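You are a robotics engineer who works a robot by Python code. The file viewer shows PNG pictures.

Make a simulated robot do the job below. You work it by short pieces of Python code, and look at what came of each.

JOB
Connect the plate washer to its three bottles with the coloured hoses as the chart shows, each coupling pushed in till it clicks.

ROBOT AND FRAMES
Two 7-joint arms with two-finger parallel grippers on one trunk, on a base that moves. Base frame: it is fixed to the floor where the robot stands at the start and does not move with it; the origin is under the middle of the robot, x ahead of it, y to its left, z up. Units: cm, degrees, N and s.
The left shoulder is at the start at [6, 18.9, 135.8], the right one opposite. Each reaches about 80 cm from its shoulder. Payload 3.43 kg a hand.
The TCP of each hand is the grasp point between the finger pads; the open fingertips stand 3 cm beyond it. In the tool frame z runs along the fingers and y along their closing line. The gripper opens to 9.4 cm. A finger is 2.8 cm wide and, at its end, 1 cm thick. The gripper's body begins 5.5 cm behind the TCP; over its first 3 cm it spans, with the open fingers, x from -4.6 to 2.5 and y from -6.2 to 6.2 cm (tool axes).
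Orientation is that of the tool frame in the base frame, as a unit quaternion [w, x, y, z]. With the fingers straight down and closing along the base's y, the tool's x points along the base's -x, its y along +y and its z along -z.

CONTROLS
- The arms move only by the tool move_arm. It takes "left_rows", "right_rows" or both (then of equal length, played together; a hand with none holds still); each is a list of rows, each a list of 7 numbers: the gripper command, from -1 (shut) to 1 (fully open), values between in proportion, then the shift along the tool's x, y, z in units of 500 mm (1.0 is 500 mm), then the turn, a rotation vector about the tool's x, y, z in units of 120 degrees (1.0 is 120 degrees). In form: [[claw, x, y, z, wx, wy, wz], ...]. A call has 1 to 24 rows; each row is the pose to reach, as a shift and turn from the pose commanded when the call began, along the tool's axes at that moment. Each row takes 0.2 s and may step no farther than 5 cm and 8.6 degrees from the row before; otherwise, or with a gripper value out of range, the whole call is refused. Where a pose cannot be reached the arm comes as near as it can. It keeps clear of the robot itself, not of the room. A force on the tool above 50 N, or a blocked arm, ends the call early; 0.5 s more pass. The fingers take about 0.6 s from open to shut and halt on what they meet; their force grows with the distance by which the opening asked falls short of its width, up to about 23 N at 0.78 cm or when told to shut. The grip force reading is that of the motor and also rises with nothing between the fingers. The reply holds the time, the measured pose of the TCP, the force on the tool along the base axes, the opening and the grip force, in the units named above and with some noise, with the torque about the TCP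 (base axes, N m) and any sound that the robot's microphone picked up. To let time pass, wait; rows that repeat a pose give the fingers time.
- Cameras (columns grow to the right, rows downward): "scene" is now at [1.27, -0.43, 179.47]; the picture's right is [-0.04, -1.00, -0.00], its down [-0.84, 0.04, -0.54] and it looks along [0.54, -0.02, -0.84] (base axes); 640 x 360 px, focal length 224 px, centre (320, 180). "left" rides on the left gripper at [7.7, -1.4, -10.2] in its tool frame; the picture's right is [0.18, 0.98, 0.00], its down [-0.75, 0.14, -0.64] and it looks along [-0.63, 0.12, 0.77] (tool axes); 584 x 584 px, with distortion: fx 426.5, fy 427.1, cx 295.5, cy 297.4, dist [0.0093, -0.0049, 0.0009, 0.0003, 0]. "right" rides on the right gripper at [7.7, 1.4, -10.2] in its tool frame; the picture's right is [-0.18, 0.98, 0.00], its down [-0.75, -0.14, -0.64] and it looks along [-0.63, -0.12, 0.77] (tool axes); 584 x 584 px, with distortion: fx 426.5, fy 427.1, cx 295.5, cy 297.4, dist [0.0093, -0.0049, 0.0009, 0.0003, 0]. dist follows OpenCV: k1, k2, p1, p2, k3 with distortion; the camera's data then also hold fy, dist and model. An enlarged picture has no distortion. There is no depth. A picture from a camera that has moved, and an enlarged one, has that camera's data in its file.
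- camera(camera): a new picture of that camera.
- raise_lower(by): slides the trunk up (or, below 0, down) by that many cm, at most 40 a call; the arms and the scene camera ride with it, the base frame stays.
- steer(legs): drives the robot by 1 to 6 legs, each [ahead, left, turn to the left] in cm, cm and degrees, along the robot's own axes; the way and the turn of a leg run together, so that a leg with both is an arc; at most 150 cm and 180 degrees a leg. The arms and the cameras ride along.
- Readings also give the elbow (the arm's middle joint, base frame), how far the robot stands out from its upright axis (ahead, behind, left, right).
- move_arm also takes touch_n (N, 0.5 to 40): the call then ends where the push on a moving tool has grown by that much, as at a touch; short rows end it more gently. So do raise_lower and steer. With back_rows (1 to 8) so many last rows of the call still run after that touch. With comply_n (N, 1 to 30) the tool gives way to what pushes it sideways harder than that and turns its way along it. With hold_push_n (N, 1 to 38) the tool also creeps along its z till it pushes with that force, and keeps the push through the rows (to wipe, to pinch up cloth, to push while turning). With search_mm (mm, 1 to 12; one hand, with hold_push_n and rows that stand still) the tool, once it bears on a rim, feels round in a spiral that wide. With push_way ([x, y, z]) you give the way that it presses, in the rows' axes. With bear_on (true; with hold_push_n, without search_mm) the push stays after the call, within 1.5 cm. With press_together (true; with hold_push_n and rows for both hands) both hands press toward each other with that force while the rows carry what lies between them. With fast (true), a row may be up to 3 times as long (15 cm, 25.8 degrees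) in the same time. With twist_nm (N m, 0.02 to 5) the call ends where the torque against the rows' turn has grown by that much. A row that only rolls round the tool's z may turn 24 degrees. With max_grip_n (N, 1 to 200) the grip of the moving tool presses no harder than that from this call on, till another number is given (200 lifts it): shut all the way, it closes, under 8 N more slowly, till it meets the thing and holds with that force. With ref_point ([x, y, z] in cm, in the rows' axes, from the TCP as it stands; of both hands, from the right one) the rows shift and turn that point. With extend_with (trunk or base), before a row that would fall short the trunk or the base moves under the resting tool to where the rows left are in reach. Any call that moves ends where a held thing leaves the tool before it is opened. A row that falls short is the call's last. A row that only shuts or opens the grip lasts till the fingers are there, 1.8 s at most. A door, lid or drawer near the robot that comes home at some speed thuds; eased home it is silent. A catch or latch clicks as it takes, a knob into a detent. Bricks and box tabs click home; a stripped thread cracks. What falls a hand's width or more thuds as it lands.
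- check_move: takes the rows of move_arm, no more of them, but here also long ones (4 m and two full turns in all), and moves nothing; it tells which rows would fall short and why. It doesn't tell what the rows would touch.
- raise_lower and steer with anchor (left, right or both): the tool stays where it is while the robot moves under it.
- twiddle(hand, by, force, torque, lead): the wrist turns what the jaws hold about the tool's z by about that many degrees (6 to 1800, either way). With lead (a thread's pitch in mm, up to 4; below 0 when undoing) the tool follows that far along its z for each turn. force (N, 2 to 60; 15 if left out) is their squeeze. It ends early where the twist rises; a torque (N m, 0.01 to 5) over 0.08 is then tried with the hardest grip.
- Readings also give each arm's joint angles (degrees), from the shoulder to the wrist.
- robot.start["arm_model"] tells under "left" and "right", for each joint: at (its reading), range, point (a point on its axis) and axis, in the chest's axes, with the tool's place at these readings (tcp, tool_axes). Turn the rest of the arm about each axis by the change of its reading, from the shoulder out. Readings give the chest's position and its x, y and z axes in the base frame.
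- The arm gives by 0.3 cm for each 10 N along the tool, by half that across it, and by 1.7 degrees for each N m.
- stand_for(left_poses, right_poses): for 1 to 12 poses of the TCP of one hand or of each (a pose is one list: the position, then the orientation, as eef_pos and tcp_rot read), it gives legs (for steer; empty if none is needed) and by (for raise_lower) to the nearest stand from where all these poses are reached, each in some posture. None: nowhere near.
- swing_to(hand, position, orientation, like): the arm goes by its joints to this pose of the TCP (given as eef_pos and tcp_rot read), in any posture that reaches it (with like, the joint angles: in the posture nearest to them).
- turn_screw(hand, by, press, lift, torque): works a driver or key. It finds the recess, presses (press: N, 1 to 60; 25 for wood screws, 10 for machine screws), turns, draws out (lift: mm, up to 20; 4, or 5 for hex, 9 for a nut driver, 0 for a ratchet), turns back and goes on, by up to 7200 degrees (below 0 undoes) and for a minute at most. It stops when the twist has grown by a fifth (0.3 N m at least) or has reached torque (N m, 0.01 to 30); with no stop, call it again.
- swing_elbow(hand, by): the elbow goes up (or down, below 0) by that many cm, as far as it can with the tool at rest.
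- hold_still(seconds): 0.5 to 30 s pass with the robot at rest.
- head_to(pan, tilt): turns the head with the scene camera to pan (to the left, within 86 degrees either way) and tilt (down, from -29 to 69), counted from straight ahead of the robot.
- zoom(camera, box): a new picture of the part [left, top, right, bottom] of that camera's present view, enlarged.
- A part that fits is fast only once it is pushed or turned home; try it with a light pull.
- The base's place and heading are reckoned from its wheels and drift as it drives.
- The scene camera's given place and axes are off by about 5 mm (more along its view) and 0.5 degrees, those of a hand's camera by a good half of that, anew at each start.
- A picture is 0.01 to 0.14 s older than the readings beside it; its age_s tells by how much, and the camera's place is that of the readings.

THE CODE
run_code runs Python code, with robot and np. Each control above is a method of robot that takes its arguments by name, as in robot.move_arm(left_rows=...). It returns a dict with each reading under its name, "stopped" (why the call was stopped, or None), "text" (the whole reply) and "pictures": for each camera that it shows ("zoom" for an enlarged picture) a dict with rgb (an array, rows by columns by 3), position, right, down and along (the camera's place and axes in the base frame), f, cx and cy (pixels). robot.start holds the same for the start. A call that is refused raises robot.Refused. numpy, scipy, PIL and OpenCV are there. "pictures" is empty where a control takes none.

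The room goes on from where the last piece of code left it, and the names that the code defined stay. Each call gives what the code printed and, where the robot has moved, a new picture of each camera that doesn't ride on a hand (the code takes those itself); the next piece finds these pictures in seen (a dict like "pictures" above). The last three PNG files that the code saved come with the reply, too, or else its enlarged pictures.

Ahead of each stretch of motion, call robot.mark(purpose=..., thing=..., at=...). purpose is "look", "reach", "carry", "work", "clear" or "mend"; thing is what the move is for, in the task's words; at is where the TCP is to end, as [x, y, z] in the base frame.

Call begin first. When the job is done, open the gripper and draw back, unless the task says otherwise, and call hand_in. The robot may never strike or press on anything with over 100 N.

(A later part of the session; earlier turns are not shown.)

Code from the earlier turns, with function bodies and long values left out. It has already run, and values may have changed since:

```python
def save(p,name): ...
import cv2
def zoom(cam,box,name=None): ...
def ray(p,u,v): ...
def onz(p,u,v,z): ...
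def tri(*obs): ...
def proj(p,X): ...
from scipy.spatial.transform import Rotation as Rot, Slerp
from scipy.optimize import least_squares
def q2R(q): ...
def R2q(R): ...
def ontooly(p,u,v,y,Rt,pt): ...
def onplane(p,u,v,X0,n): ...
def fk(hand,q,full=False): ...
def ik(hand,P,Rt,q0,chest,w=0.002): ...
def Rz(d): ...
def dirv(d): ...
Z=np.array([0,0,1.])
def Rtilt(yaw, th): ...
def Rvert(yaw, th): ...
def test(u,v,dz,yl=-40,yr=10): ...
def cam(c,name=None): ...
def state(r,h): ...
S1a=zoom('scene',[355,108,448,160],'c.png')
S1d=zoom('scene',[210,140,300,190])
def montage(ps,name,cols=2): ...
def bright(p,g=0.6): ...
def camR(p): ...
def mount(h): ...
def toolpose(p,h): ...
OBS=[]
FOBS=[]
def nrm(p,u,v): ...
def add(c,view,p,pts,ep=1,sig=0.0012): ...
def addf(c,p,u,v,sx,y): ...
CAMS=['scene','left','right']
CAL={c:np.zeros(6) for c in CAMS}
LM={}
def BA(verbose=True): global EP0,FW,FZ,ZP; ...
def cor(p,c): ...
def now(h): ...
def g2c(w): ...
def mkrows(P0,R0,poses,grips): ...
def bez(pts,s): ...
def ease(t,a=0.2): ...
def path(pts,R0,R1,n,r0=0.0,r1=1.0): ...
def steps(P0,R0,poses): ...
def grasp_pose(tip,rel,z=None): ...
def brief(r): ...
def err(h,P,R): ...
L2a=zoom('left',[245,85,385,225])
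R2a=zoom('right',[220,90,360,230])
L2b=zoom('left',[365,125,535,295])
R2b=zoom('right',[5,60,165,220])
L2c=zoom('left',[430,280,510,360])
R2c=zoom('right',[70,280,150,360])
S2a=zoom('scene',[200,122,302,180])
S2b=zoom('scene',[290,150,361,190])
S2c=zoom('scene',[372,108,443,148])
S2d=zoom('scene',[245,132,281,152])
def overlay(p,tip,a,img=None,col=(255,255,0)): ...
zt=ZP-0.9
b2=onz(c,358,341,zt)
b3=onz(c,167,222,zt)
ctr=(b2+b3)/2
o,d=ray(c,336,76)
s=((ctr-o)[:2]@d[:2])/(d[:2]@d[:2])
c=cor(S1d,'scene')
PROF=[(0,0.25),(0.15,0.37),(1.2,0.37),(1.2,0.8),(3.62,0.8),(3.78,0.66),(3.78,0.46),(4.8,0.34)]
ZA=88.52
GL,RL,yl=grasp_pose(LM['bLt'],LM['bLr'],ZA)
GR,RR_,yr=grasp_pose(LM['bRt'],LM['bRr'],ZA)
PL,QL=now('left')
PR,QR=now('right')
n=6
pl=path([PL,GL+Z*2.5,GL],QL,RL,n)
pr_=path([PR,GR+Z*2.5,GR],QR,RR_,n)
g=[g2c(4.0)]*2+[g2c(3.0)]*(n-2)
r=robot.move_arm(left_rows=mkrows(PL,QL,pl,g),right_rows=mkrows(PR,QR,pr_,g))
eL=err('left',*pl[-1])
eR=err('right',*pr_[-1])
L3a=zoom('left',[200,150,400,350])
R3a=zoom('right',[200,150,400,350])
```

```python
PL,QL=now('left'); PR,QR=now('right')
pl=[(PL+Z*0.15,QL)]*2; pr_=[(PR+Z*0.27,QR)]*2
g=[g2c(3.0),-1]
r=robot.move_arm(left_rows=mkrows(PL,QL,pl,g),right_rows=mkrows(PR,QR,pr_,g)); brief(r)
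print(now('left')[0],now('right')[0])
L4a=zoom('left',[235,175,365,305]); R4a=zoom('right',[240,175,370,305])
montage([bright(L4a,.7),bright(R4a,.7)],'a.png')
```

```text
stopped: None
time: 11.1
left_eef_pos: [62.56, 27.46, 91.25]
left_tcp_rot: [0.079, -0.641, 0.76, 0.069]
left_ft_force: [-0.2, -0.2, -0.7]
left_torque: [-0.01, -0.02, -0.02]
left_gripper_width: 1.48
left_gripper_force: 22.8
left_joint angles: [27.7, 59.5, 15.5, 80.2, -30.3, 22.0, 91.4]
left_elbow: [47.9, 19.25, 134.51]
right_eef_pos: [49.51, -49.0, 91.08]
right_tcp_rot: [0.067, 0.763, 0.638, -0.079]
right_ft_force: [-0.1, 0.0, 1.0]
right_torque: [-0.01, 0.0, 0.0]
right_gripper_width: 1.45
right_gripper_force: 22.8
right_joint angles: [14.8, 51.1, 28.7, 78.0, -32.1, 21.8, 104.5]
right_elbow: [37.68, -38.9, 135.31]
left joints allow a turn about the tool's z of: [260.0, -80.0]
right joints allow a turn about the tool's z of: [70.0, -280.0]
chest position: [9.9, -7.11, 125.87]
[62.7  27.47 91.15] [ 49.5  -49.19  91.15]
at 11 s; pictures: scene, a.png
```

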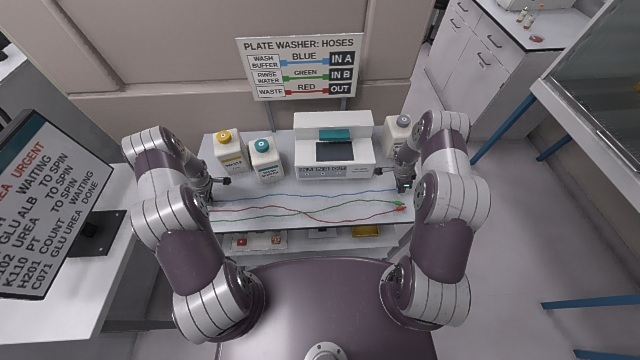

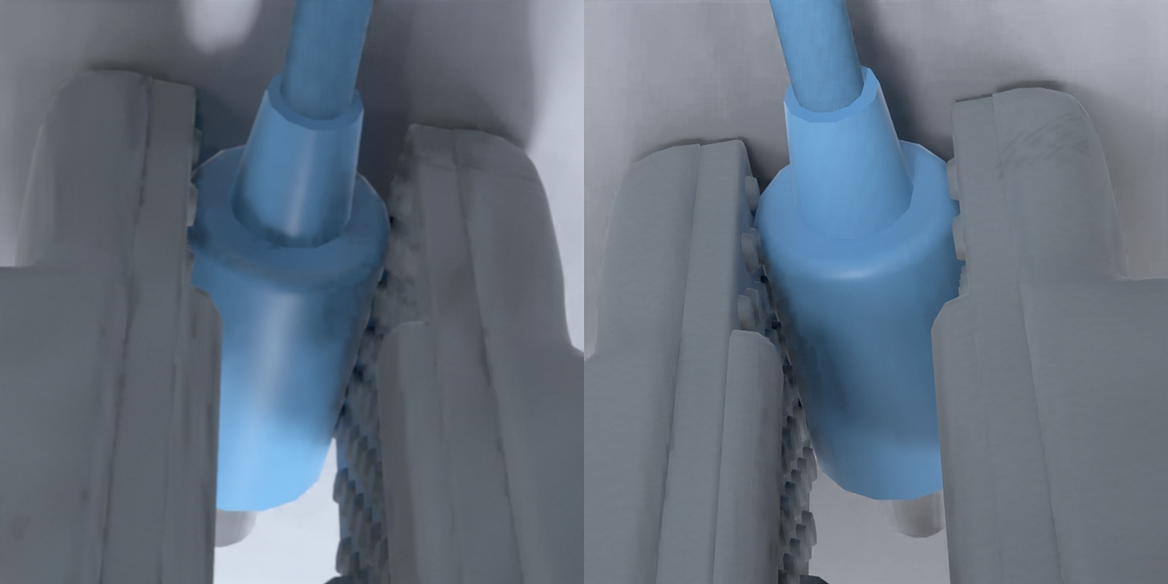

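```python
def intool(p,h):
    # the corrected camera of a picture, expressed in the tool frame
    t,Rm=mount(h); q=dict(p); q['position']=t+Rm@CAL[h][:3]; R=Rm@Rot.from_rotvec(np.radians(CAL[h][3:])).as_matrix()
    q['right'],q['down'],q['along']=R[:,0],R[:,1],R[:,2]; return q
TIP={};AX={}
for h,k in (('left','bL'),('right','bR')):
    P,Q=now(h); t=LM[k+'t'].copy(); t[2]=ZA; a=LM[k+'t']-LM[k+'r']; a[2]=0
    t=Q.T@(t-P); a=Q.T@a; print(h,t,a/np.linalg.norm(a)); t[1]=0; a[1]=0; TIP[h]=t; AX[h]=a/np.linalg.norm(a)
montage([overlay(intool(L4a,'left'),TIP['left'],AX['left'],bright(L4a,.7)),overlay(intool(R4a,'right'),TIP['right'],AX['right'],bright(R4a,.7))],'a.png')
t=LM['A']-LM['OUT']; YW=np.degrees(np.arctan2(-t[0],t[1])); print('washer yaw',YW); YW=-12.0; NW=dirv(YW)
CAP={'buffer':np.array([72.1,1.8,106.0]),'waste':np.array([80.2,15.8,106.0]),'rinse':np.array([71.25,-56.05,106.0])}
ZT=87.72
BOX=[('table',np.array([64,-12.,ZT-10]),-10.6,(22,50,10)),
     ('washer',np.r_[(LM['OUT']+NW*13+dirv(78)*1.2)[:2],93.2],-12,(13,16,5.6)),('washer top',np.r_[(LM['OUT']+NW*20+dirv(78)*1.2)[:2],101],-12,(6,16,6))]
for k,y in (('buffer',4),('waste',4),('rinse',-10)):
    BOX+= [(k,np.r_[CAP[k][:2],95.5],y,(6.1,5.4,7.8)),(k+' cap',np.r_[CAP[k][:2],104],y,(2.7,2.7,2.0))]
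def handpts(h,w=1.5):
    s=1 if h=='left' else -1; pts=[]
    def bx(x,y,z,n=4):
        return np.array(np.meshgrid(np.linspace(*x,n),np.linspace(*y,n+1),np.linspace(*z,n))).reshape(3,-1).T
    return {'fing':bx((-1.4,1.4),(-w/2-1.2,w/2+1.2),(-5.5,3.05)),'body':np.r_[bx((-4.6,2.5),(-6.2,6.2),(-8.5,-5.5)),bx((-5.5,4),(-7,7),(-13,-8.5)),bx((-4.5,4.5),(-5,5),(-25,-13))],'cam':bx((5.5,10.5),(-s*1.4-2.5,-s*1.4+2.5),(-13.5,-8.3))}
def clear(h,poses,w=1.5):
    out={}
    for nm,pts in handpts(h,w).items():
        best=(99,)
        for i,(P,R) in enumerate(poses):
            W=pts@R.T+P
            for b,c,y,hs in BOX:
                q=np.abs((W-c)@Rz(y))-np.array(hs); d=(np.linalg.norm(np.maximum(q,0),axis=1)+np.minimum(q.max(1),0)).min()
                if d<best[0]: best=(round(float(d),1),b,i)
        out[nm]=best
    return out
def Rplug(h,kind,yaw):
    th=np.degrees(np.arctan2(AX[h][2],-AX[h][0]))
    return Rtilt(yaw,th) if kind=='h' else Rvert(yaw,th)
def tippath(h,P,Q,pts,R1,n,r0=0,r1=1):
    ps=path([P+Q@TIP[h]]+list(pts),Q,R1,n,r0,r1); return [(p-R@TIP[h],R) for p,R in ps]
PL,QL=now('left'); PR,QR=now('right'); n=20
tl=PL+QL@TIP['left']; tr=PR+QR@TIP['right']
for YL in (-45,-35,-25):
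    pl=tippath('left',PL,QL,[tl+Z*20+np.array([-3,-6,0]),CAP['buffer']+Z*7-dirv(-60)*4],Rplug('left','v',YL),n,0.05,1)
    pr_=tippath('right',PR,QR,[tr+Z*22+np.array([2,10,0]),LM['A']+Z*9-NW*4],Rplug('right','h',YW),n,0.1,1)
    print(steps(PL,QL,pl),steps(PR,QR,pr_),clear('left',pl[2:]),clear('right',pr_[2:]))
    R=pl[-1][1]; pl2=pl+[(CAP['buffer']+Z*3-R@TIP['left'],R),(CAP['buffer']-Z*1.5-R@TIP['left'],R)]
    R=pr_[-1][1]; pr2=pr_+[(LM['A']-NW*2-R@TIP['right'],R),(LM['A']+NW*1.5-R@TIP['right'],R)]
    print(YL,robot.check_move(left_rows=mkrows(PL,QL,pl2,[-1]*24),right_rows=mkrows(PR,QR,pr2,[-1]*24))['text'])
```

```text
left [-2.84  0.01  3.3 ] [-0.98  0.    0.21]
right [-2.84  0.05  3.29] [-0.98  0.    0.21]
washer yaw -11.645527754617932
(np.float64(2.59), np.float64(6.73)) (np.float64(3.2), np.float64(6.14)) {'fing': (3.0, 'table', 0), 'body': (5.4, 'waste', 0), 'cam': (7.2, 'buffer', 0)} {'fing': (3.1, 'table', 0), 'body': (4.0, 'washer', 0), 'cam': (2.9, 'washer', 0)}
-45 left hand would fall short: row 15, 16, 17, 18, 19, 20, 21, 22 (row 15: joint 6 at its end (1 is at the shoulder); short by 0.8 cm and 4.0 degrees; another posture of the arm reaches the last pose; with extend_with the robot looks for a place from which the rows are in reach)
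(np.float64(2.58), np.float64(7.02)) (np.float64(3.2), np.float64(6.14)) {'fing': (3.0, 'table', 0), 'body': (5.4, 'waste', 0), 'cam': (7.2, 'buffer', 0)} {'fing': (3.1, 'table', 0), 'body': (4.0, 'washer', 0), 'cam': (2.9, 'washer', 0)}
-35 every row is in reach
(np.float64(2.58), np.float64(7.35)) (np.float64(3.2), np.float64(6.14)) {'fing': (3.0, 'table', 0), 'body': (5.4, 'waste', 0), 'cam': (7.2, 'buffer', 0)} {'fing': (3.1, 'table', 0), 'body': (4.0, 'washer', 0), 'cam': (2.9, 'washer', 0)}
-25 every row is in reach
at 11 s; pictures: scene, a.png
```

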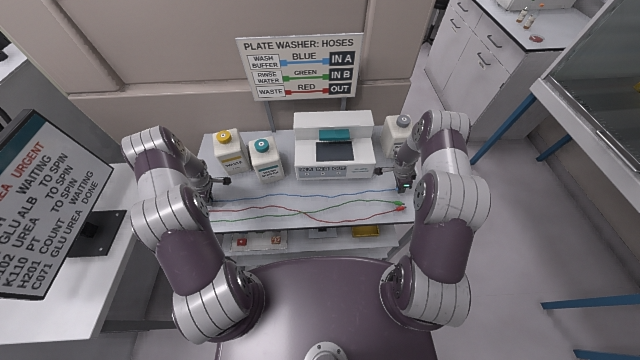

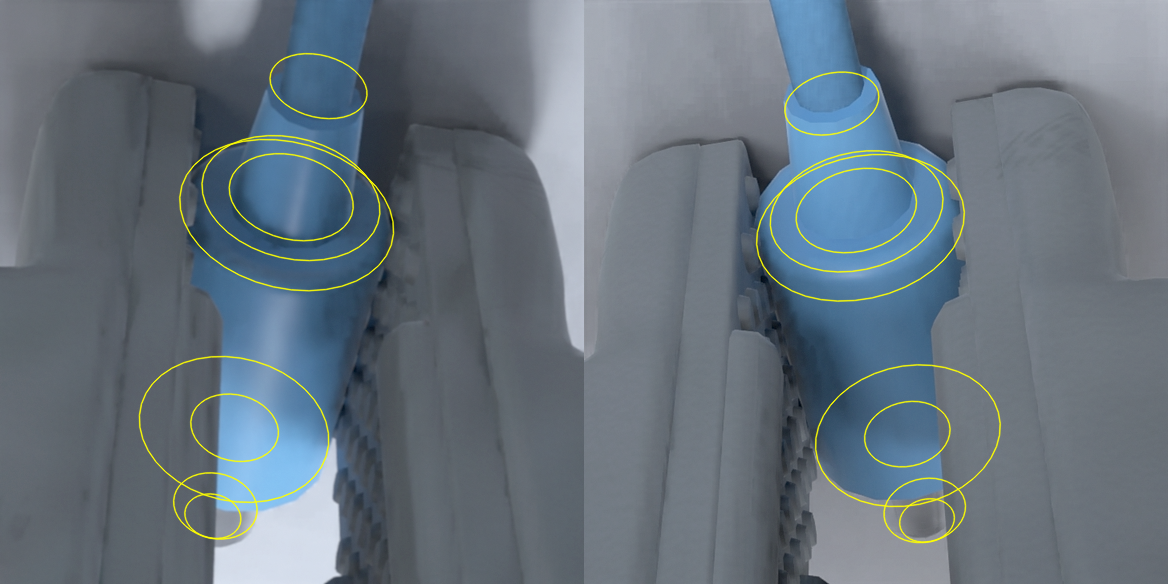

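```python
YL=-30
pl=tippath('left',PL,QL,[tl+Z*20+np.array([-3,-6,0]),CAP['buffer']+Z*7-dirv(-60)*4],Rplug('left','v',YL),n,0.05,1)
pr_=tippath('right',PR,QR,[tr+Z*22+np.array([0,10,0]),LM['A']+Z*9-NW*4],Rplug('right','h',YW),n,0.1,1)
robot.mark(purpose='carry',thing='blue hose to IN A and the wash buffer bottle',at=[float(a) for a in LM['A']-pr_[-1][1]@TIP['right']])
r=robot.move_arm(left_rows=mkrows(PL,QL,pl,[-1]*n),right_rows=mkrows(PR,QR,pr_,[-1]*n)); brief(r)
print(err('left',*pl[-1]),err('right',*pr_[-1]))
L5=cam('left'); R5=cam('right'); montage([L5,R5],'a.png')
S5a=zoom('scene',[190,110,420,240],'b.png')
```

```text
stopped: None
time: 16.5
left_eef_pos: [67.63, 6.54, 116.63]
left_tcp_rot: [0.163, 0.751, -0.201, 0.608]
left_ft_force: [0.2, 0.1, 0.1]
left_torque: [0.03, -0.01, 0.01]
left_gripper_width: 1.48
left_gripper_force: 22.6
left_joint angles: [22.1, -7.9, 83.3, 72.1, 128.4, 55.2, 25.5]
left_elbow: [33.01, 12.95, 141.79]
right_eef_pos: [55.88, -11.6, 104.28]
right_tcp_rot: [0.105, 0.103, 0.989, -0.012]
right_ft_force: [0.6, 0.7, 0.2]
right_torque: [-0.02, -0.01, 0.01]
right_gripper_width: 1.45
right_gripper_force: 22.6
right_joint angles: [-32.9, 39.8, 11.4, 95.0, -16.8, 24.4, 48.7]
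right_elbow: [34.93, -17.44, 144.8]
left joints allow a turn about the tool's z of: [200.0, -140.0]
right joints allow a turn about the tool's z of: [120.0, -220.0]
chest position: [9.83, -6.9, 125.52]
(array([-0.1 ,  0.05,  0.09]), array([-0.23, -0.04, -0.05])) (array([-0.21, -0.01,  0.07]), array([-0.07, -0.33,  0.09]))
at 16 s; pictures: scene, a.png, b.png
```

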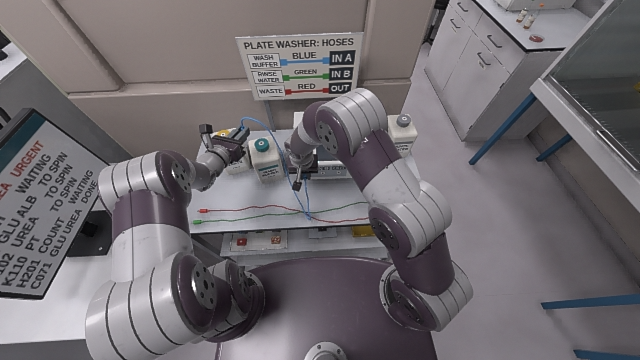

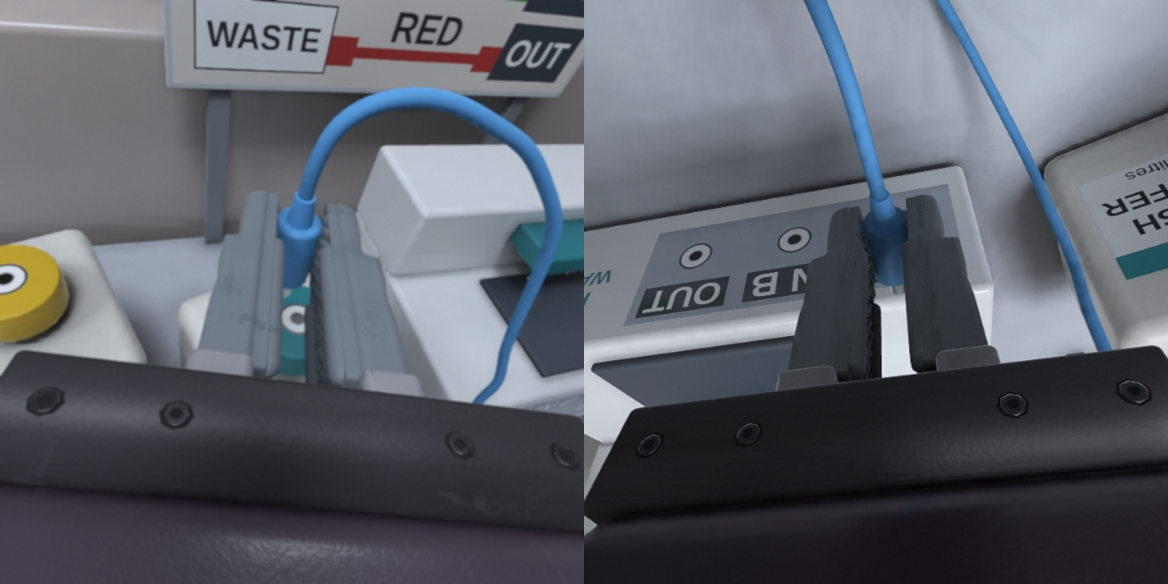

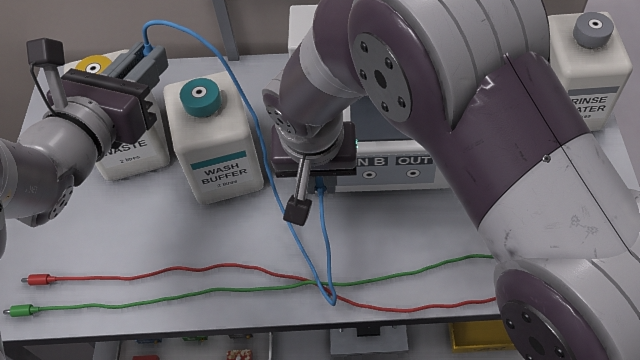

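```python
L5a=zoom('left',[255,270,335,350]); L5b=zoom('left',[0,240,80,320]); R5a=zoom('right',[80,170,240,330]); R5b=zoom('right',[320,150,400,230])
L5p=zoom('left',[235,175,365,305]); R5p=zoom('right',[240,175,370,305])
montage([L5a,L5b,R5a,R5b],'a.png')
montage([overlay(intool(L5p,'left'),TIP['left'],AX['left'],bright(L5p,.8)),overlay(intool(R5p,'right'),TIP['right'],AX['right'],bright(R5p,.8))],'b.png')
```

```text
at 16 s; pictures: a.png, b.png
```

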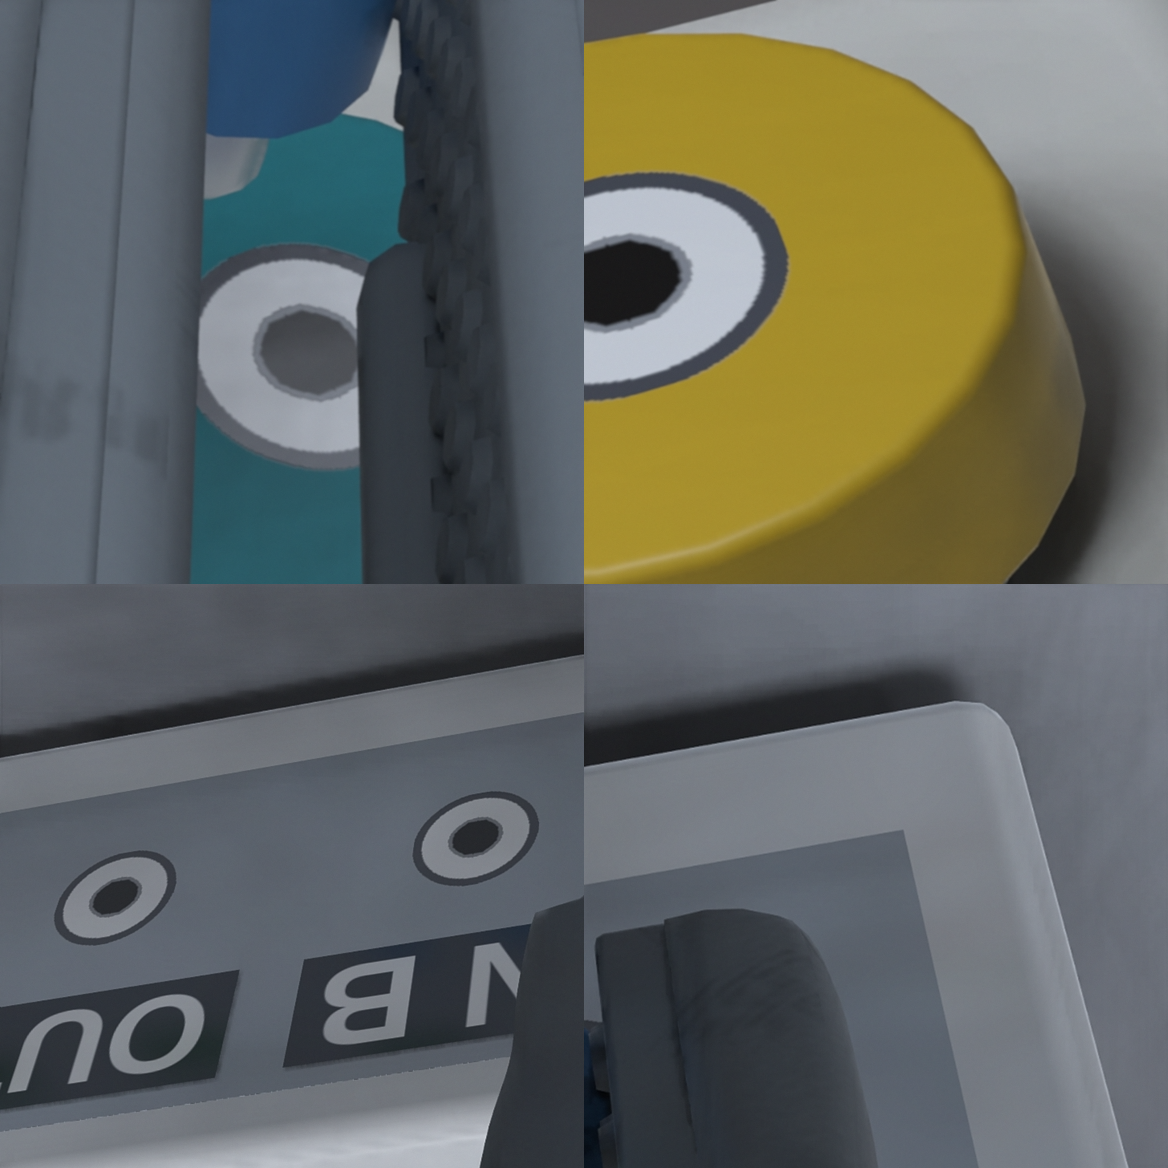

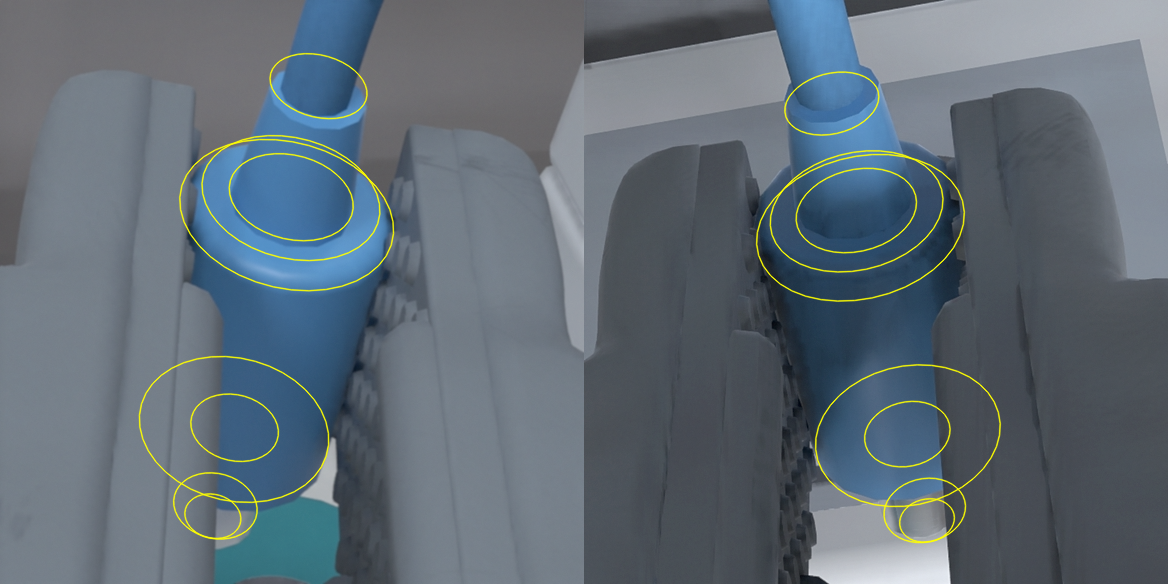

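```python
add('left','5',L5a,{'buffer':(310,353)}); add('left','5',L5b,{'waste':(36,283)})
add('right','5',R5a,{'OUT':(116,313),'B':(476,253)}); add('right','5',R5b,{'pb':(319,246)})
add('scene','2',S2a,{'waste':(147,82)}); add('scene','2',S2d,{'buffer':(292,208)}); add('scene','2',S2c,{'rinse':(290,100)})
for k in CAP: LM[k]=CAP[k].copy()
def BA(verbose=True):
    global ZP,FW,FZ,EP0,VIEW
    ks=sorted({o['k'] for o in OBS}); ks=[k for k in ks if sum(o['k']==k for o in OBS)>1 or (k[0] in 'rgb' and k[1] in 'LR')]
    vs=sorted({o['view'] for o in OBS}); ob=[o for o in OBS if o['k'] in ks]
    for k in ks:
        if k not in LM:
            o=[o for o in ob if o['k']==k][-1]; d=o['R']@np.r_[o['n'],1]; LM[k]=o['o']+d*(92-o['o'][2])/d[2]
    x0=np.r_[np.concatenate([CAL[c] for c in CAMS]),np.zeros(3),88.5,1.35,3.0,np.concatenate([LM[k] for k in ks]),np.zeros(6*len(vs))]
    ki={k:24+3*i for i,k in enumerate(ks)}; vi={v:24+3*len(ks)+6*i for i,v in enumerate(vs)}
    O=np.array([o['o'] for o in ob]); RR=np.array([o['R'] for o in ob]); N=np.array([o['n'] for o in ob]); SG=np.array([o['sig'] for o in ob])
    KI=np.array([ki[o['k']] for o in ob])[:,None]+np.arange(3); VI=np.array([vi[o['view']] for o in ob])[:,None]+np.arange(6); CI=np.array([6*CAMS.index(o['c']) for o in ob])[:,None]+np.arange(6); E0=np.array([o['ep']==0 for o in ob])
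    pl=[ki[k]+2 for k in ks if k[0] in 'rgb' and k[1] in 'LR']
    def f(x):
        X=x[KI].copy(); X[E0]=X[E0]@Rz(x[20]).T+np.r_[x[18:20],0]
        c=x[CI]+x[VI]
        Y=np.einsum('nji,nj->ni',RR,X-O)-c[:,:3]; Y=Rot.from_rotvec(np.radians(c[:,3:])).inv().apply(Y)
        res=[((Y[:,:2]/Y[:,2:]-N)/SG[:,None]).ravel()]
        for o in FOBS:
            t,Rm=mount(o['c']); c=x[6*CAMS.index(o['c']):][:6]
            Y=Rot.from_rotvec(np.radians(c[3:])).inv().apply(Rm.T@(np.array([o['sx']*x[22],o['y'],x[23]])-t)-c[:3]); res.append((Y[:2]/Y[2]-o['n'])/0.002)
        g=lambda k:x[ki[k]:ki[k]+3]
        res+= [x[:6]/0.6,x[6:18]/0.3,x[18:21]/0.4,[(x[22]-1.35)/0.1,(x[23]-3.0)/0.1],x[24+3*len(ks):]/0.06,(x[pl]-x[21])/0.1,
               (g('A')+g('OUT')-2*g('B'))/0.02,[(g('A')[2]-g('OUT')[2])/0.02,(g('buffer')[2]-g('waste')[2])/0.04,(g('buffer')[2]-g('rinse')[2])/0.08]]
        return np.concatenate(res)
    s=least_squares(f,x0,loss='soft_l1',f_scale=2.5); x=s.x
    C=np.sqrt(np.diag(np.linalg.pinv(s.jac.T@s.jac)))
    for i,c in enumerate(CAMS): CAL[c]=x[6*i:6*i+6]
    for k in ks: LM[k]=x[ki[k]:ki[k]+3]
    ZP,FW,FZ=x[21:24]; EP0=x[18:21]; VIEW={v:x[vi[v]:vi[v]+6] for v in vs}
    print('rms',np.sqrt(np.mean(s.fun**2)).round(2),'ep0',x[18:21],'ZP,FW,FZ',x[21:24],C[21:24])
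    for i,c in enumerate(CAMS): print(c,CAL[c],C[6*i:6*i+6])
    for k in ks:
        if verbose is True or (verbose and k in verbose): print(k,LM[k],C[ki[k]:ki[k]+3])
    for o,e in zip(ob,s.fun[:2*len(ob)].reshape(-1,2)):
        if np.linalg.norm(e)>2.5: print('big',o['view'],o['k'],e)
PORTS=['A','B','OUT','buffer','waste','rinse']
BA(PORTS+['cL','cR','pb'])
t=LM['A']-LM['OUT']; print('washer yaw',np.degrees(np.arctan2(-t[0],t[1])),np.linalg.norm(t))
# yaw from the level edges
c=cor(R5a,'right'); c2=cor(R5b,'right'); a=onz(c,0,229,LM['pb'][2]); b=onz(c2,319,246,LM['pb'][2]); print(np.degrees(np.arctan2(-(b-a)[0],(b-a)[1])))
def ringov(p,X,nrm_,img=None,rads=(0.4,1.0)):
    img=np.ascontiguousarray(np.asarray(p['rgb']).astype(np.uint8)) if img is None else img
    e1=np.cross(nrm_,[0.3,0.5,0.8]); e1/=np.linalg.norm(e1); e2=np.cross(nrm_,e1)
    for rad in rads:
        pts=np.array([proj(p,X+rad*(np.cos(t)*e1+np.sin(t)*e2)) for t in np.linspace(0,2*np.pi,40)])
        cv2.polylines(img,[np.round(pts*16).astype(np.int32)],True,(255,0,255),1,cv2.LINE_AA,4)
    return img
montage([ringov(cor(L5a,'left'),LM['buffer'],Z),ringov(cor(R5a,'right'),LM['B'],NW,ringov(cor(R5a,'right'),LM['OUT'],NW))],'a.png')
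```

```text
rms 0.34 ep0 [ 0.05  0.03 -0.27] ZP,FW,FZ [88.73  1.36  2.91] [0.11 0.01 0.08]
scene [-0.45 -0.11  0.07 -0.07 -0.53  0.49] [0.31 0.39 0.13 0.24 0.17 0.08]
left [ 0.08 -0.23  0.17 -0.12 -0.28  0.04] [0.04 0.07 0.07 0.12 0.11 0.1 ]
right [-0.38 -0.21 -0.28  0.02  0.17 -0.  ] [0.04 0.07 0.07 0.14 0.13 0.1 ]
A [ 63.13 -13.18  93.31] [0.11 0.06 0.15]
B [ 61.81 -19.57  93.32] [0.1  0.06 0.15]
OUT [ 60.49 -25.96  93.32] [0.1  0.08 0.15]
buffer [ 72.5    1.75 105.77] [0.15 0.1  0.21]
cL [52.21 41.05 87.79] [0.09 0.12 0.13]
cR [ 33.77 -57.29  87.81] [0.08 0.09 0.13]
pb [63.89 -9.91 90.46] [0.47 0.07 0.59]
rinse [ 71.57 -56.24 105.77] [0.23 0.22 0.22]
waste [ 80.61  15.87 105.77] [0.24 0.1  0.21]
washer yaw -11.66246957002343 13.054868153746437
-11.766376085836106
at 16 s; pictures: a.png
```

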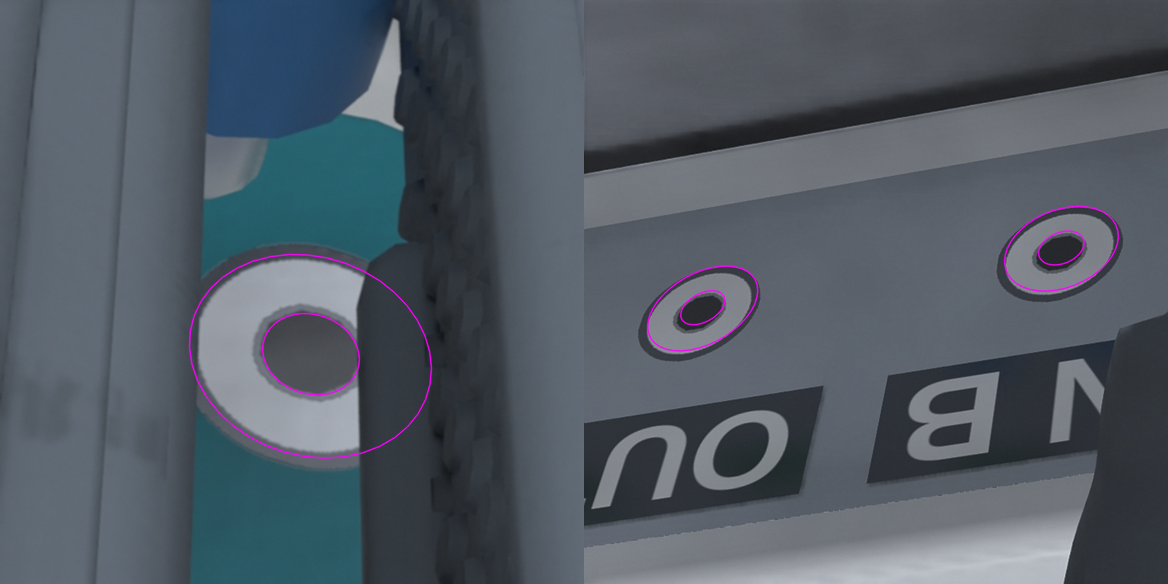

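```python
YW=-11.7; NW=dirv(YW); ZA=88.62
for k in CAP: CAP[k]=LM[k].copy()
TIP['left']=np.array([-2.87,0,3.2]); TIP['right']=np.array([-2.82,0,3.2])
PL,QL=now('left'); PR,QR=now('right'); n=7
pl=tippath('left',PL,QL,[LM['buffer']+Z*5,LM['buffer']+Z*2],Rplug('left','v',YL),n)
pr_=tippath('right',PR,QR,[LM['A']+Z*1-NW*4,LM['A']-NW*2],Rplug('right','h',YW),n)
r=robot.move_arm(left_rows=mkrows(PL,QL,pl,[-1]*n),right_rows=mkrows(PR,QR,pr_,[-1]*n)); brief(r)
print(err('left',*pl[-1]),err('right',*pr_[-1]))
def alignview(h,X,nv):
    p=zoom(h,[225,215,365,355] if h=='left' else [245,215,385,355])
    img=overlay(intool(p,h),TIP[h],AX[h],bright(p,.8)); img=ringov(cor(p,h),X,nv,img,(0.4,1.1)); return p,img
L6a,i1=alignview('left',LM['buffer'],Z); R6a,i2=alignview('right',LM['A'],NW); montage([i1,i2],'a.png')
R6=cam('right'); R6b=zoom('right',[0,210,230,440]); montage([R6,ringov(cor(R6b,'right'),LM['B'],NW,None,(0.4,1.1))],'b.png')
```

```text
stopped: None
time: 18.4
left_eef_pos: [70.14, 2.87, 111.33]
left_tcp_rot: [0.161, 0.751, -0.203, 0.607]
left_ft_force: [0.2, -0.2, 0.1]
left_torque: [0.0, -0.02, -0.03]
left_gripper_width: 1.48
left_gripper_force: 22.7
left_joint angles: [15.1, 5.9, 84.6, 60.5, 137.8, 54.8, 19.1]
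left_elbow: [36.7, 11.78, 137.6]
right_eef_pos: [57.82, -12.04, 95.73]
right_tcp_rot: [0.101, 0.102, 0.99, -0.012]
right_ft_force: [0.1, -0.1, 0.0]
right_torque: [0.0, 0.03, 0.02]
right_gripper_width: 1.45
right_gripper_force: 22.8
right_joint angles: [-31.4, 53.1, 13.5, 85.0, -19.4, 19.6, 50.0]
right_elbow: [38.87, -16.65, 138.56]
left joints allow a turn about the tool's z of: [190.0, -150.0]
right joints allow a turn about the tool's z of: [120.0, -220.0]
chest position: [9.86, -6.91, 125.52]
(array([ 0.15, -0.  ,  0.04]), array([ 0.16, -0.06, -0.08])) (array([0.16, 0.02, 0.1 ]), array([-0.15,  0.49, -0.17]))
at 19 s; pictures: scene, a.png, b.png
```

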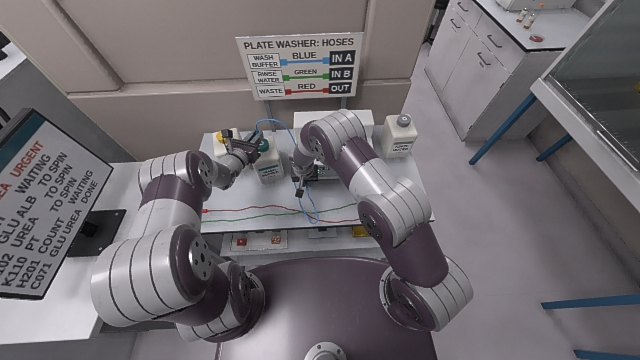

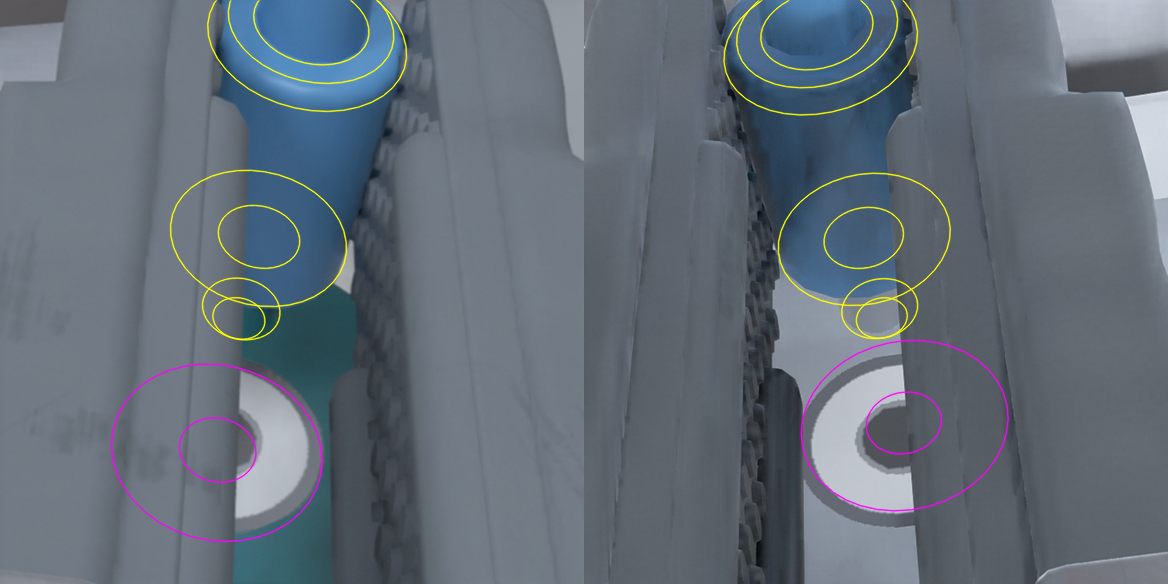

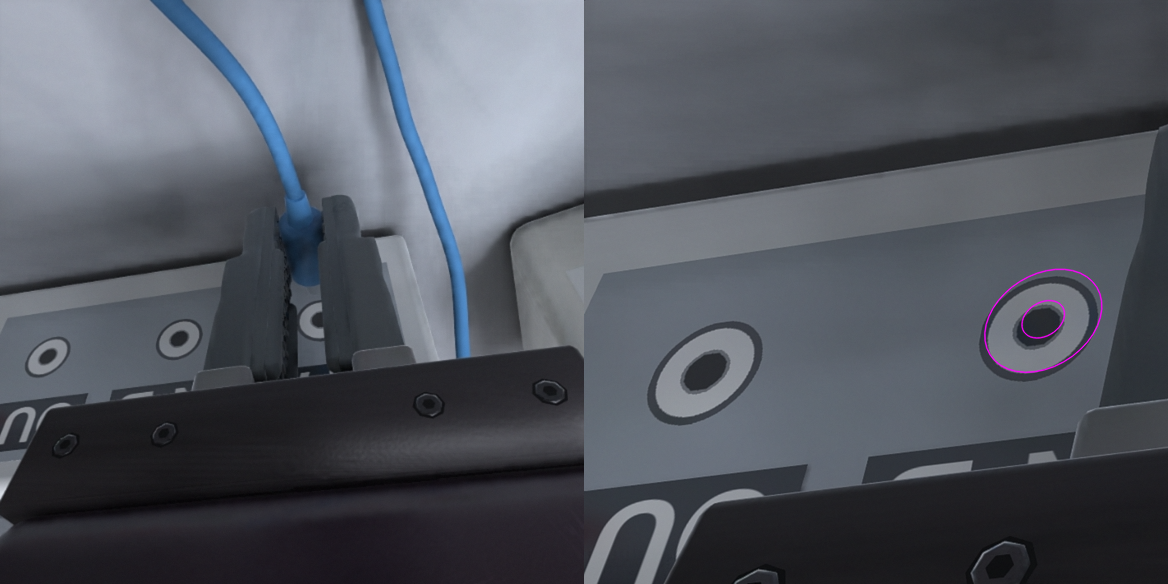

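```python
add('left','6',L6a,{'buffer':(220,442)}); add('right','6',R6a,{'A':(316,437)}); add('right','6',R6b,{'B':(455,326),'OUT':(121,371)})
BA(PORTS)
print(VIEW['left6'],VIEW['right6'])
from scipy.ndimage import map_coordinates, gaussian_filter
def ringfit(p,h,X0,nv,angs=None,rad=1.1,show=None):
    # fit the port in the tool frame from the white/dark edge and the outer edge of the ring
    q=intool(p,h); P,Q=toolpose(p,h); X=Q.T@(X0-P); nt=Q.T@nv
    e1=np.array([0,1.,0]); e1=e1-nt*(e1@nt); e1/=np.linalg.norm(e1); e2=np.cross(nt,e1)
    G=gaussian_filter(np.asarray(p['rgb']).astype(float)[:,:,0],1.0); pts=[]
    for t in np.radians(angs if angs is not None else np.arange(0,360,6)):
        rs=np.linspace(0.68,1.2,105); uv=np.array([proj(q,X+r_*(np.cos(t)*e1+np.sin(t)*e2)) for r_ in rs])
        v=map_coordinates(G,[uv[:,1],uv[:,0]],order=1,mode='nearest'); d=np.gradient(v); i=np.argmin(d)
        if v[:i+1].max()-v[i:].min()>35 and v[0]>0.85*v.max() and 3<i<100: pts.append(uv[i])
    pts=np.array(pts); rays=[ray(q,*uv) for uv in pts]; o=rays[0][0]; D=np.array([d for _,d in rays])
    def f(x): W=o+D*(((x-o)@nt)/(D@nt))[:,None]; return np.linalg.norm(W-x,axis=1)-rad
    s=least_squares(f,X,loss='soft_l1',f_scale=0.01)
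    return s.x,X,len(pts),round(float(np.median(np.abs(s.fun))),3),proj(q,s.x)
for p,h,k,nv in ((R6b,'right','B',NW),(R6b,'right','OUT',NW),(R5a,'right','B',NW),(R5a,'right','OUT',NW),(R6a,'right','A',NW),(L5a,'left','buffer',Z),(L6a,'left','buffer',Z),(L5b,'left','waste',Z)):
    print(k,ringfit(p,h,LM[k],nv,rad=0.95))
L6p=zoom('left',[260,245,330,315]); R6p=zoom('right',[275,245,345,315])
montage([overlay(intool(L6p,'left'),TIP['left'],AX['left'],bright(L6p,.8)),overlay(intool(R6p,'right'),TIP['right'],AX['right'],bright(R6p,.8))],'b.png')
```

```text
rms 0.35 ep0 [ 0.05  0.05 -0.27] ZP,FW,FZ [88.78  1.36  2.9 ] [0.1  0.01 0.08]
scene [-0.4  -0.12  0.12 -0.05 -0.56  0.49] [0.3  0.39 0.13 0.24 0.17 0.08]
left [ 0.09 -0.23  0.16 -0.15 -0.3   0.03] [0.04 0.07 0.07 0.11 0.1  0.1 ]
right [-0.4  -0.22 -0.3  -0.02  0.24 -0.01] [0.04 0.07 0.07 0.13 0.12 0.09]
A [ 63.07 -13.18  93.48] [0.09 0.05 0.12]
B [ 61.74 -19.55  93.47] [0.08 0.05 0.12]
OUT [ 60.41 -25.92  93.48] [0.08 0.07 0.12]
buffer [ 72.51   1.72 105.79] [0.14 0.1  0.2 ]
rinse [ 71.59 -56.22 105.79] [0.23 0.21 0.22]
waste [ 80.63  15.86 105.78] [0.23 0.09 0.21]
[-0.01  0.03 -0.   -0.01 -0.   -0.  ] [ 0.02 -0.05  0.03  0.02  0.01 -0.  ]
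B (array([-4.7 , -6.63,  3.52]), array([-4.62, -6.55,  3.51]), 60, 0.003, array([453.86, 326.49]))
OUT (array([ -4.69, -13.16,   3.53]), array([ -4.62, -13.06,   3.53]), 60, 0.003, array([120.81, 370.89]))
B (array([-4.94, -6.59, 12.32]), array([-4.85, -6.56, 12.25]), 60, 0.002, array([474.95, 253.03]))
OUT (array([ -4.94, -13.12,  12.28]), array([ -4.86, -13.07,  12.25]), 60, 0.004, array([114.71, 312.41]))
A (array([-4.7 , -0.07,  3.49]), array([-4.61, -0.04,  3.48]), 31, 0.003, array([315.86, 436.22]))
buffer (array([-9.3 ,  1.82,  8.77]), array([-9.18,  1.81,  8.7 ]), 41, 0.002, array([310.62, 353.16]))
buffer (array([-4.84,  0.09,  3.58]), array([-4.87,  0.11,  3.53]), 24, 0.002, array([217.59, 439.71]))
waste (array([ -8.98, -14.38,   8.38]), array([ -9.14, -14.49,   8.63]), 43, 0.005, array([ 32.78, 283.53]))
at 19 s; pictures: b.png
```

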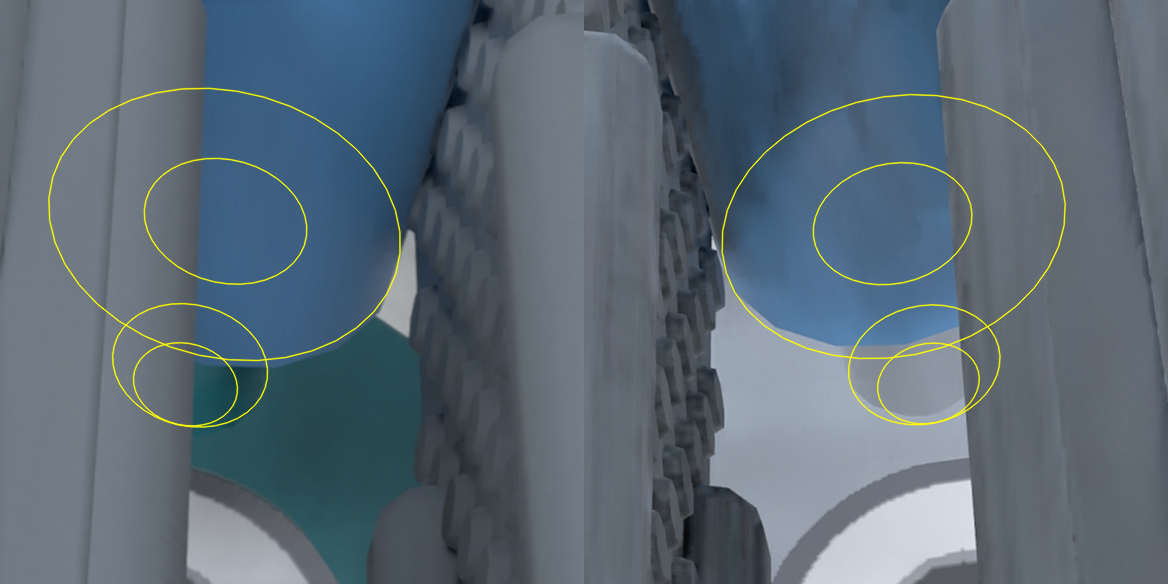

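```python
TIP['right']=np.array([-2.75,0,3.16]); TIP['left']=np.array([-2.87,0,3.16])
def other(h): return 'left' if h=='right' else 'right'
def brief1(r,h):
    print('stopped:',r['stopped'])
    for l in r['text'].split('\n'):
        if not l.startswith(('chest axes','head','stands','robot x','trunk',other(h),h+'_elbow',h+' joints')): print(l)
INS={}
def insert(h,Xt,depth=1.35,touch=12,n1=4,n2=16):
    a=AX[h]; d=Xt-TIP[h]; s=d@a; lat=d-a*s; print('along',round(s,2),'lat',lat)
    P,Q=now(h); INS[h]=(P+Q@Xt,Q@a)
    sh=[lat*min(1,(i+1)/(n1-1))+a*(s-0.25)*(i+1)/n1 for i in range(n1)]+[lat+a*(s-0.25+(depth+0.25)*(i+1)/n2) for i in range(n2)]
    rows=[[-1.0]+[float(x) for x in v/50]+[0.,0.,0.] for v in sh]
    r=robot.move_arm(**{h+'_rows':rows},touch_n=touch); brief1(r,h); where(h); return r
def where(h):
    P,Q=now(h); X,a=INS[h]; d=P+Q@TIP[h]-X; print('tip depth',round(float(d@a),2),'off axis',d-a*(d@a)); return d@a
P,Q=now('right')
robot.mark(purpose='work',thing='blue hose coupling into IN A',at=[float(a) for a in LM['A']+NW*1.2-Q@TIP['right']])
r=insert('right',np.array([-4.70,-0.07,3.49]))
p,i2=alignview('right',LM['A'],NW); montage([i2,cam('right')],'a.png')
```

```text
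along 1.98 lat [-0.02 -0.07 -0.08]
stopped: stopped in row 20 (right hand): the force on the tool changed by as much as was asked; the commanded pose now lies on the row's line, as far along as the tool got
time: 23.4
right_eef_pos: [60.54, -12.61, 95.98]
right_tcp_rot: [0.098, 0.101, 0.99, -0.015]
right_ft_force: [-2.2, 0.0, 2.0]
right_torque: [0.0, 0.01, 0.06]
right_gripper_width: 1.45
right_gripper_force: 23.4
right_joint angles: [-29.5, 57.2, 10.5, 79.3, -15.1, 24.1, 43.6]
chest position: [9.8, -6.89, 125.52]
stopped in row 20 (right hand): the force on the tool changed by as much as was asked; the commanded pose now lies on the row's line, as far along as the tool got
tip depth 0.68 off axis [ 0.04  0.21 -0.02]
at 23 s; pictures: scene, a.png
```

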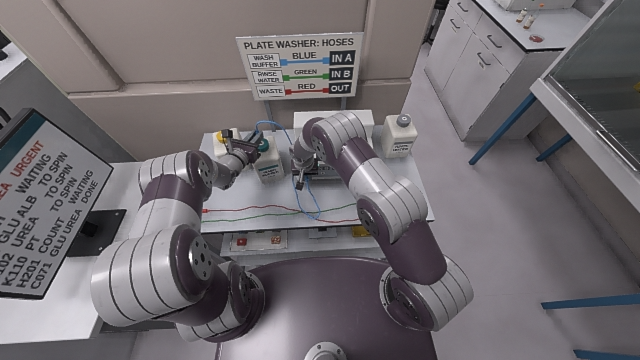

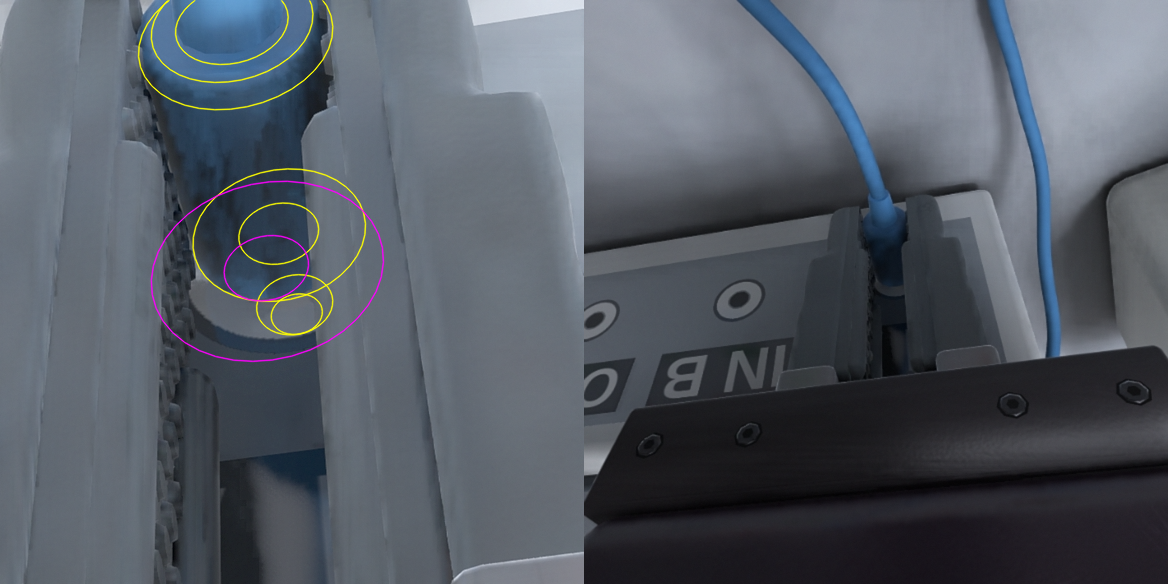

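```python
def ringat(h,X,nv,half=55):
    p0=cam(h); u,v=proj(cor(p0,h),X); u=float(np.clip(u,half,584-half)); v=float(np.clip(v,half,584-half))
    p=zoom(h,[u-half,v-half,u+half,v+half]); res=ringfit(p,h,X,nv,rad=0.95)
    P,Q=toolpose(p,h); res=ringfit(p,h,P+Q@res[0],nv,rad=0.95)
    return res,p
def depth_by(h,k,kref):
    res,p=ringat(h,LM[kref],NW); P,Q=toolpose(p,h); Xt=res[0]+Q.T@(LM[k]-LM[kref]); d=TIP[h]-Xt
    print('by',kref,'n',res[2],res[3],'depth',round(float(d@AX[h]),2),'lat',d-AX[h]*(d@AX[h])); return Xt
depth_by('right','A','B')
def press(h,f=20,n=7):
    r=robot.move_arm(**{h+'_rows':[[-1.,0,0,0,0,0,0]]*n},hold_push_n=f,push_way=[float(x) for x in AX[h]]); brief1(r,h); where(h); return r
r=press('right')
depth_by('right','A','B')
p,i2=alignview('right',LM['A'],NW); montage([i2,bright(p,.7)],'a.png')
```

```text
by B n 60 0.001 depth 0.71 lat [-0.02  0.08 -0.1 ]
stopped: None
time: 24.9
right_eef_pos: [61.01, -12.7, 95.98]
right_tcp_rot: [0.095, 0.101, 0.99, -0.011]
right_ft_force: [-16.2, 5.5, 4.4]
right_mean force: [-11.21, 3.95, 3.99]
right_torque: [0.13, 0.33, 0.03]
right_gripper_width: 1.45
right_gripper_force: 22.9
right_joint angles: [-28.8, 58.5, 9.6, 77.6, -12.7, 25.3, 40.6]
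chest position: [9.52, -6.82, 125.45]
heard: snap
tip depth 1.15 off axis [0.02 0.1  0.18]
by B n 60 0.001 depth 1.11 lat [-0.02  0.08 -0.12]
at 25 s; pictures: scene, a.png
```

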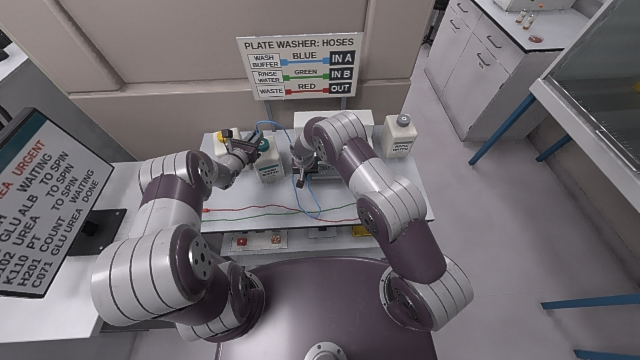

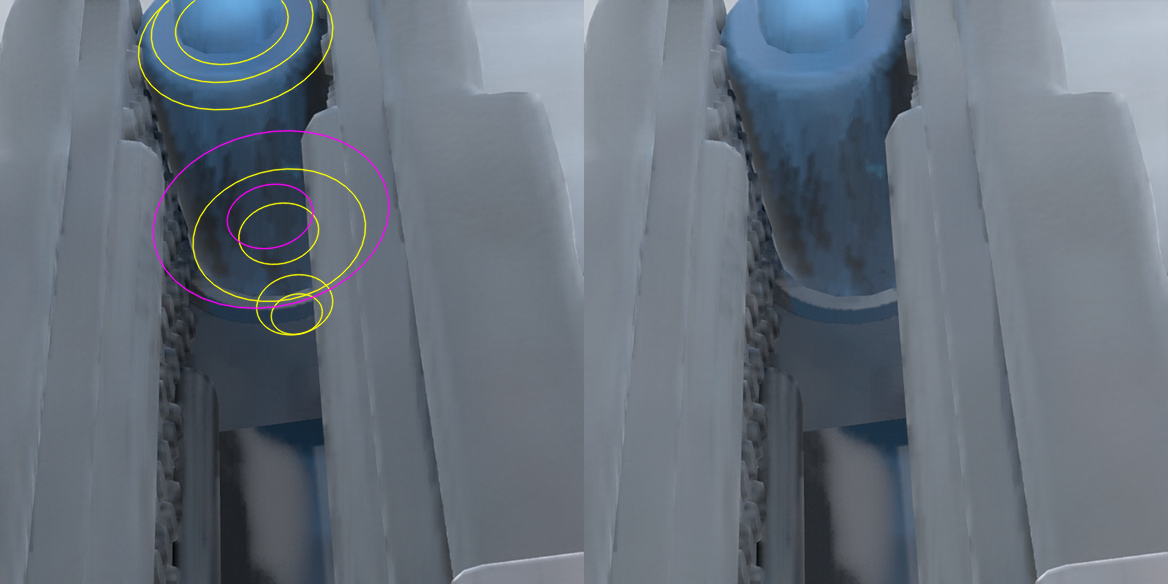

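```python
res,p=ringat('left',LM['buffer'],Z); print(res)
P,Q=now('left')
robot.mark(purpose='work',thing='blue hose coupling into the wash buffer bottle',at=[float(a) for a in LM['buffer']-Z*1.2-Q@TIP['left']])
if res[2]>15 and np.linalg.norm(res[0]-np.array([-4.84,0.09,3.58]))<0.6:
    r=insert('left',res[0],depth=0.7,touch=6,n1=4,n2=6)
    print(r['right_ft_force'])
p,i2=alignview('left',LM['buffer'],Z); montage([i2,cam('left')],'a.png')
```

```text
(array([-4.81,  0.02,  3.75]), array([-4.91,  0.04,  3.85]), 23, 0.002, array([297.11, 283.5 ]))
along 2.02 lat [0.04 0.02 0.16]
stopped: stopped in row 8 (left hand): the force on the tool changed by as much as was asked; the commanded pose now lies on the row's line, as far along as the tool got
time: 26.9
left_eef_pos: [70.1, 3.0, 109.06]
left_tcp_rot: [0.161, 0.753, -0.204, 0.605]
left_ft_force: [-5.1, 1.3, 0.1]
left_torque: [0.02, 0.16, -0.03]
left_gripper_width: 1.48
left_gripper_force: 22.9
left_joint angles: [15.2, 9.0, 87.9, 54.7, 137.7, 54.9, 19.0]
chest position: [9.76, -6.86, 125.34]
stopped in row 8 (left hand): the force on the tool changed by as much as was asked; the commanded pose now lies on the row's line, as far along as the tool got
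tip depth 0.1 off axis [0.05 0.13 0.  ]
[-3.4, 1.8, 1.4]
at 27 s; pictures: scene, a.png
```

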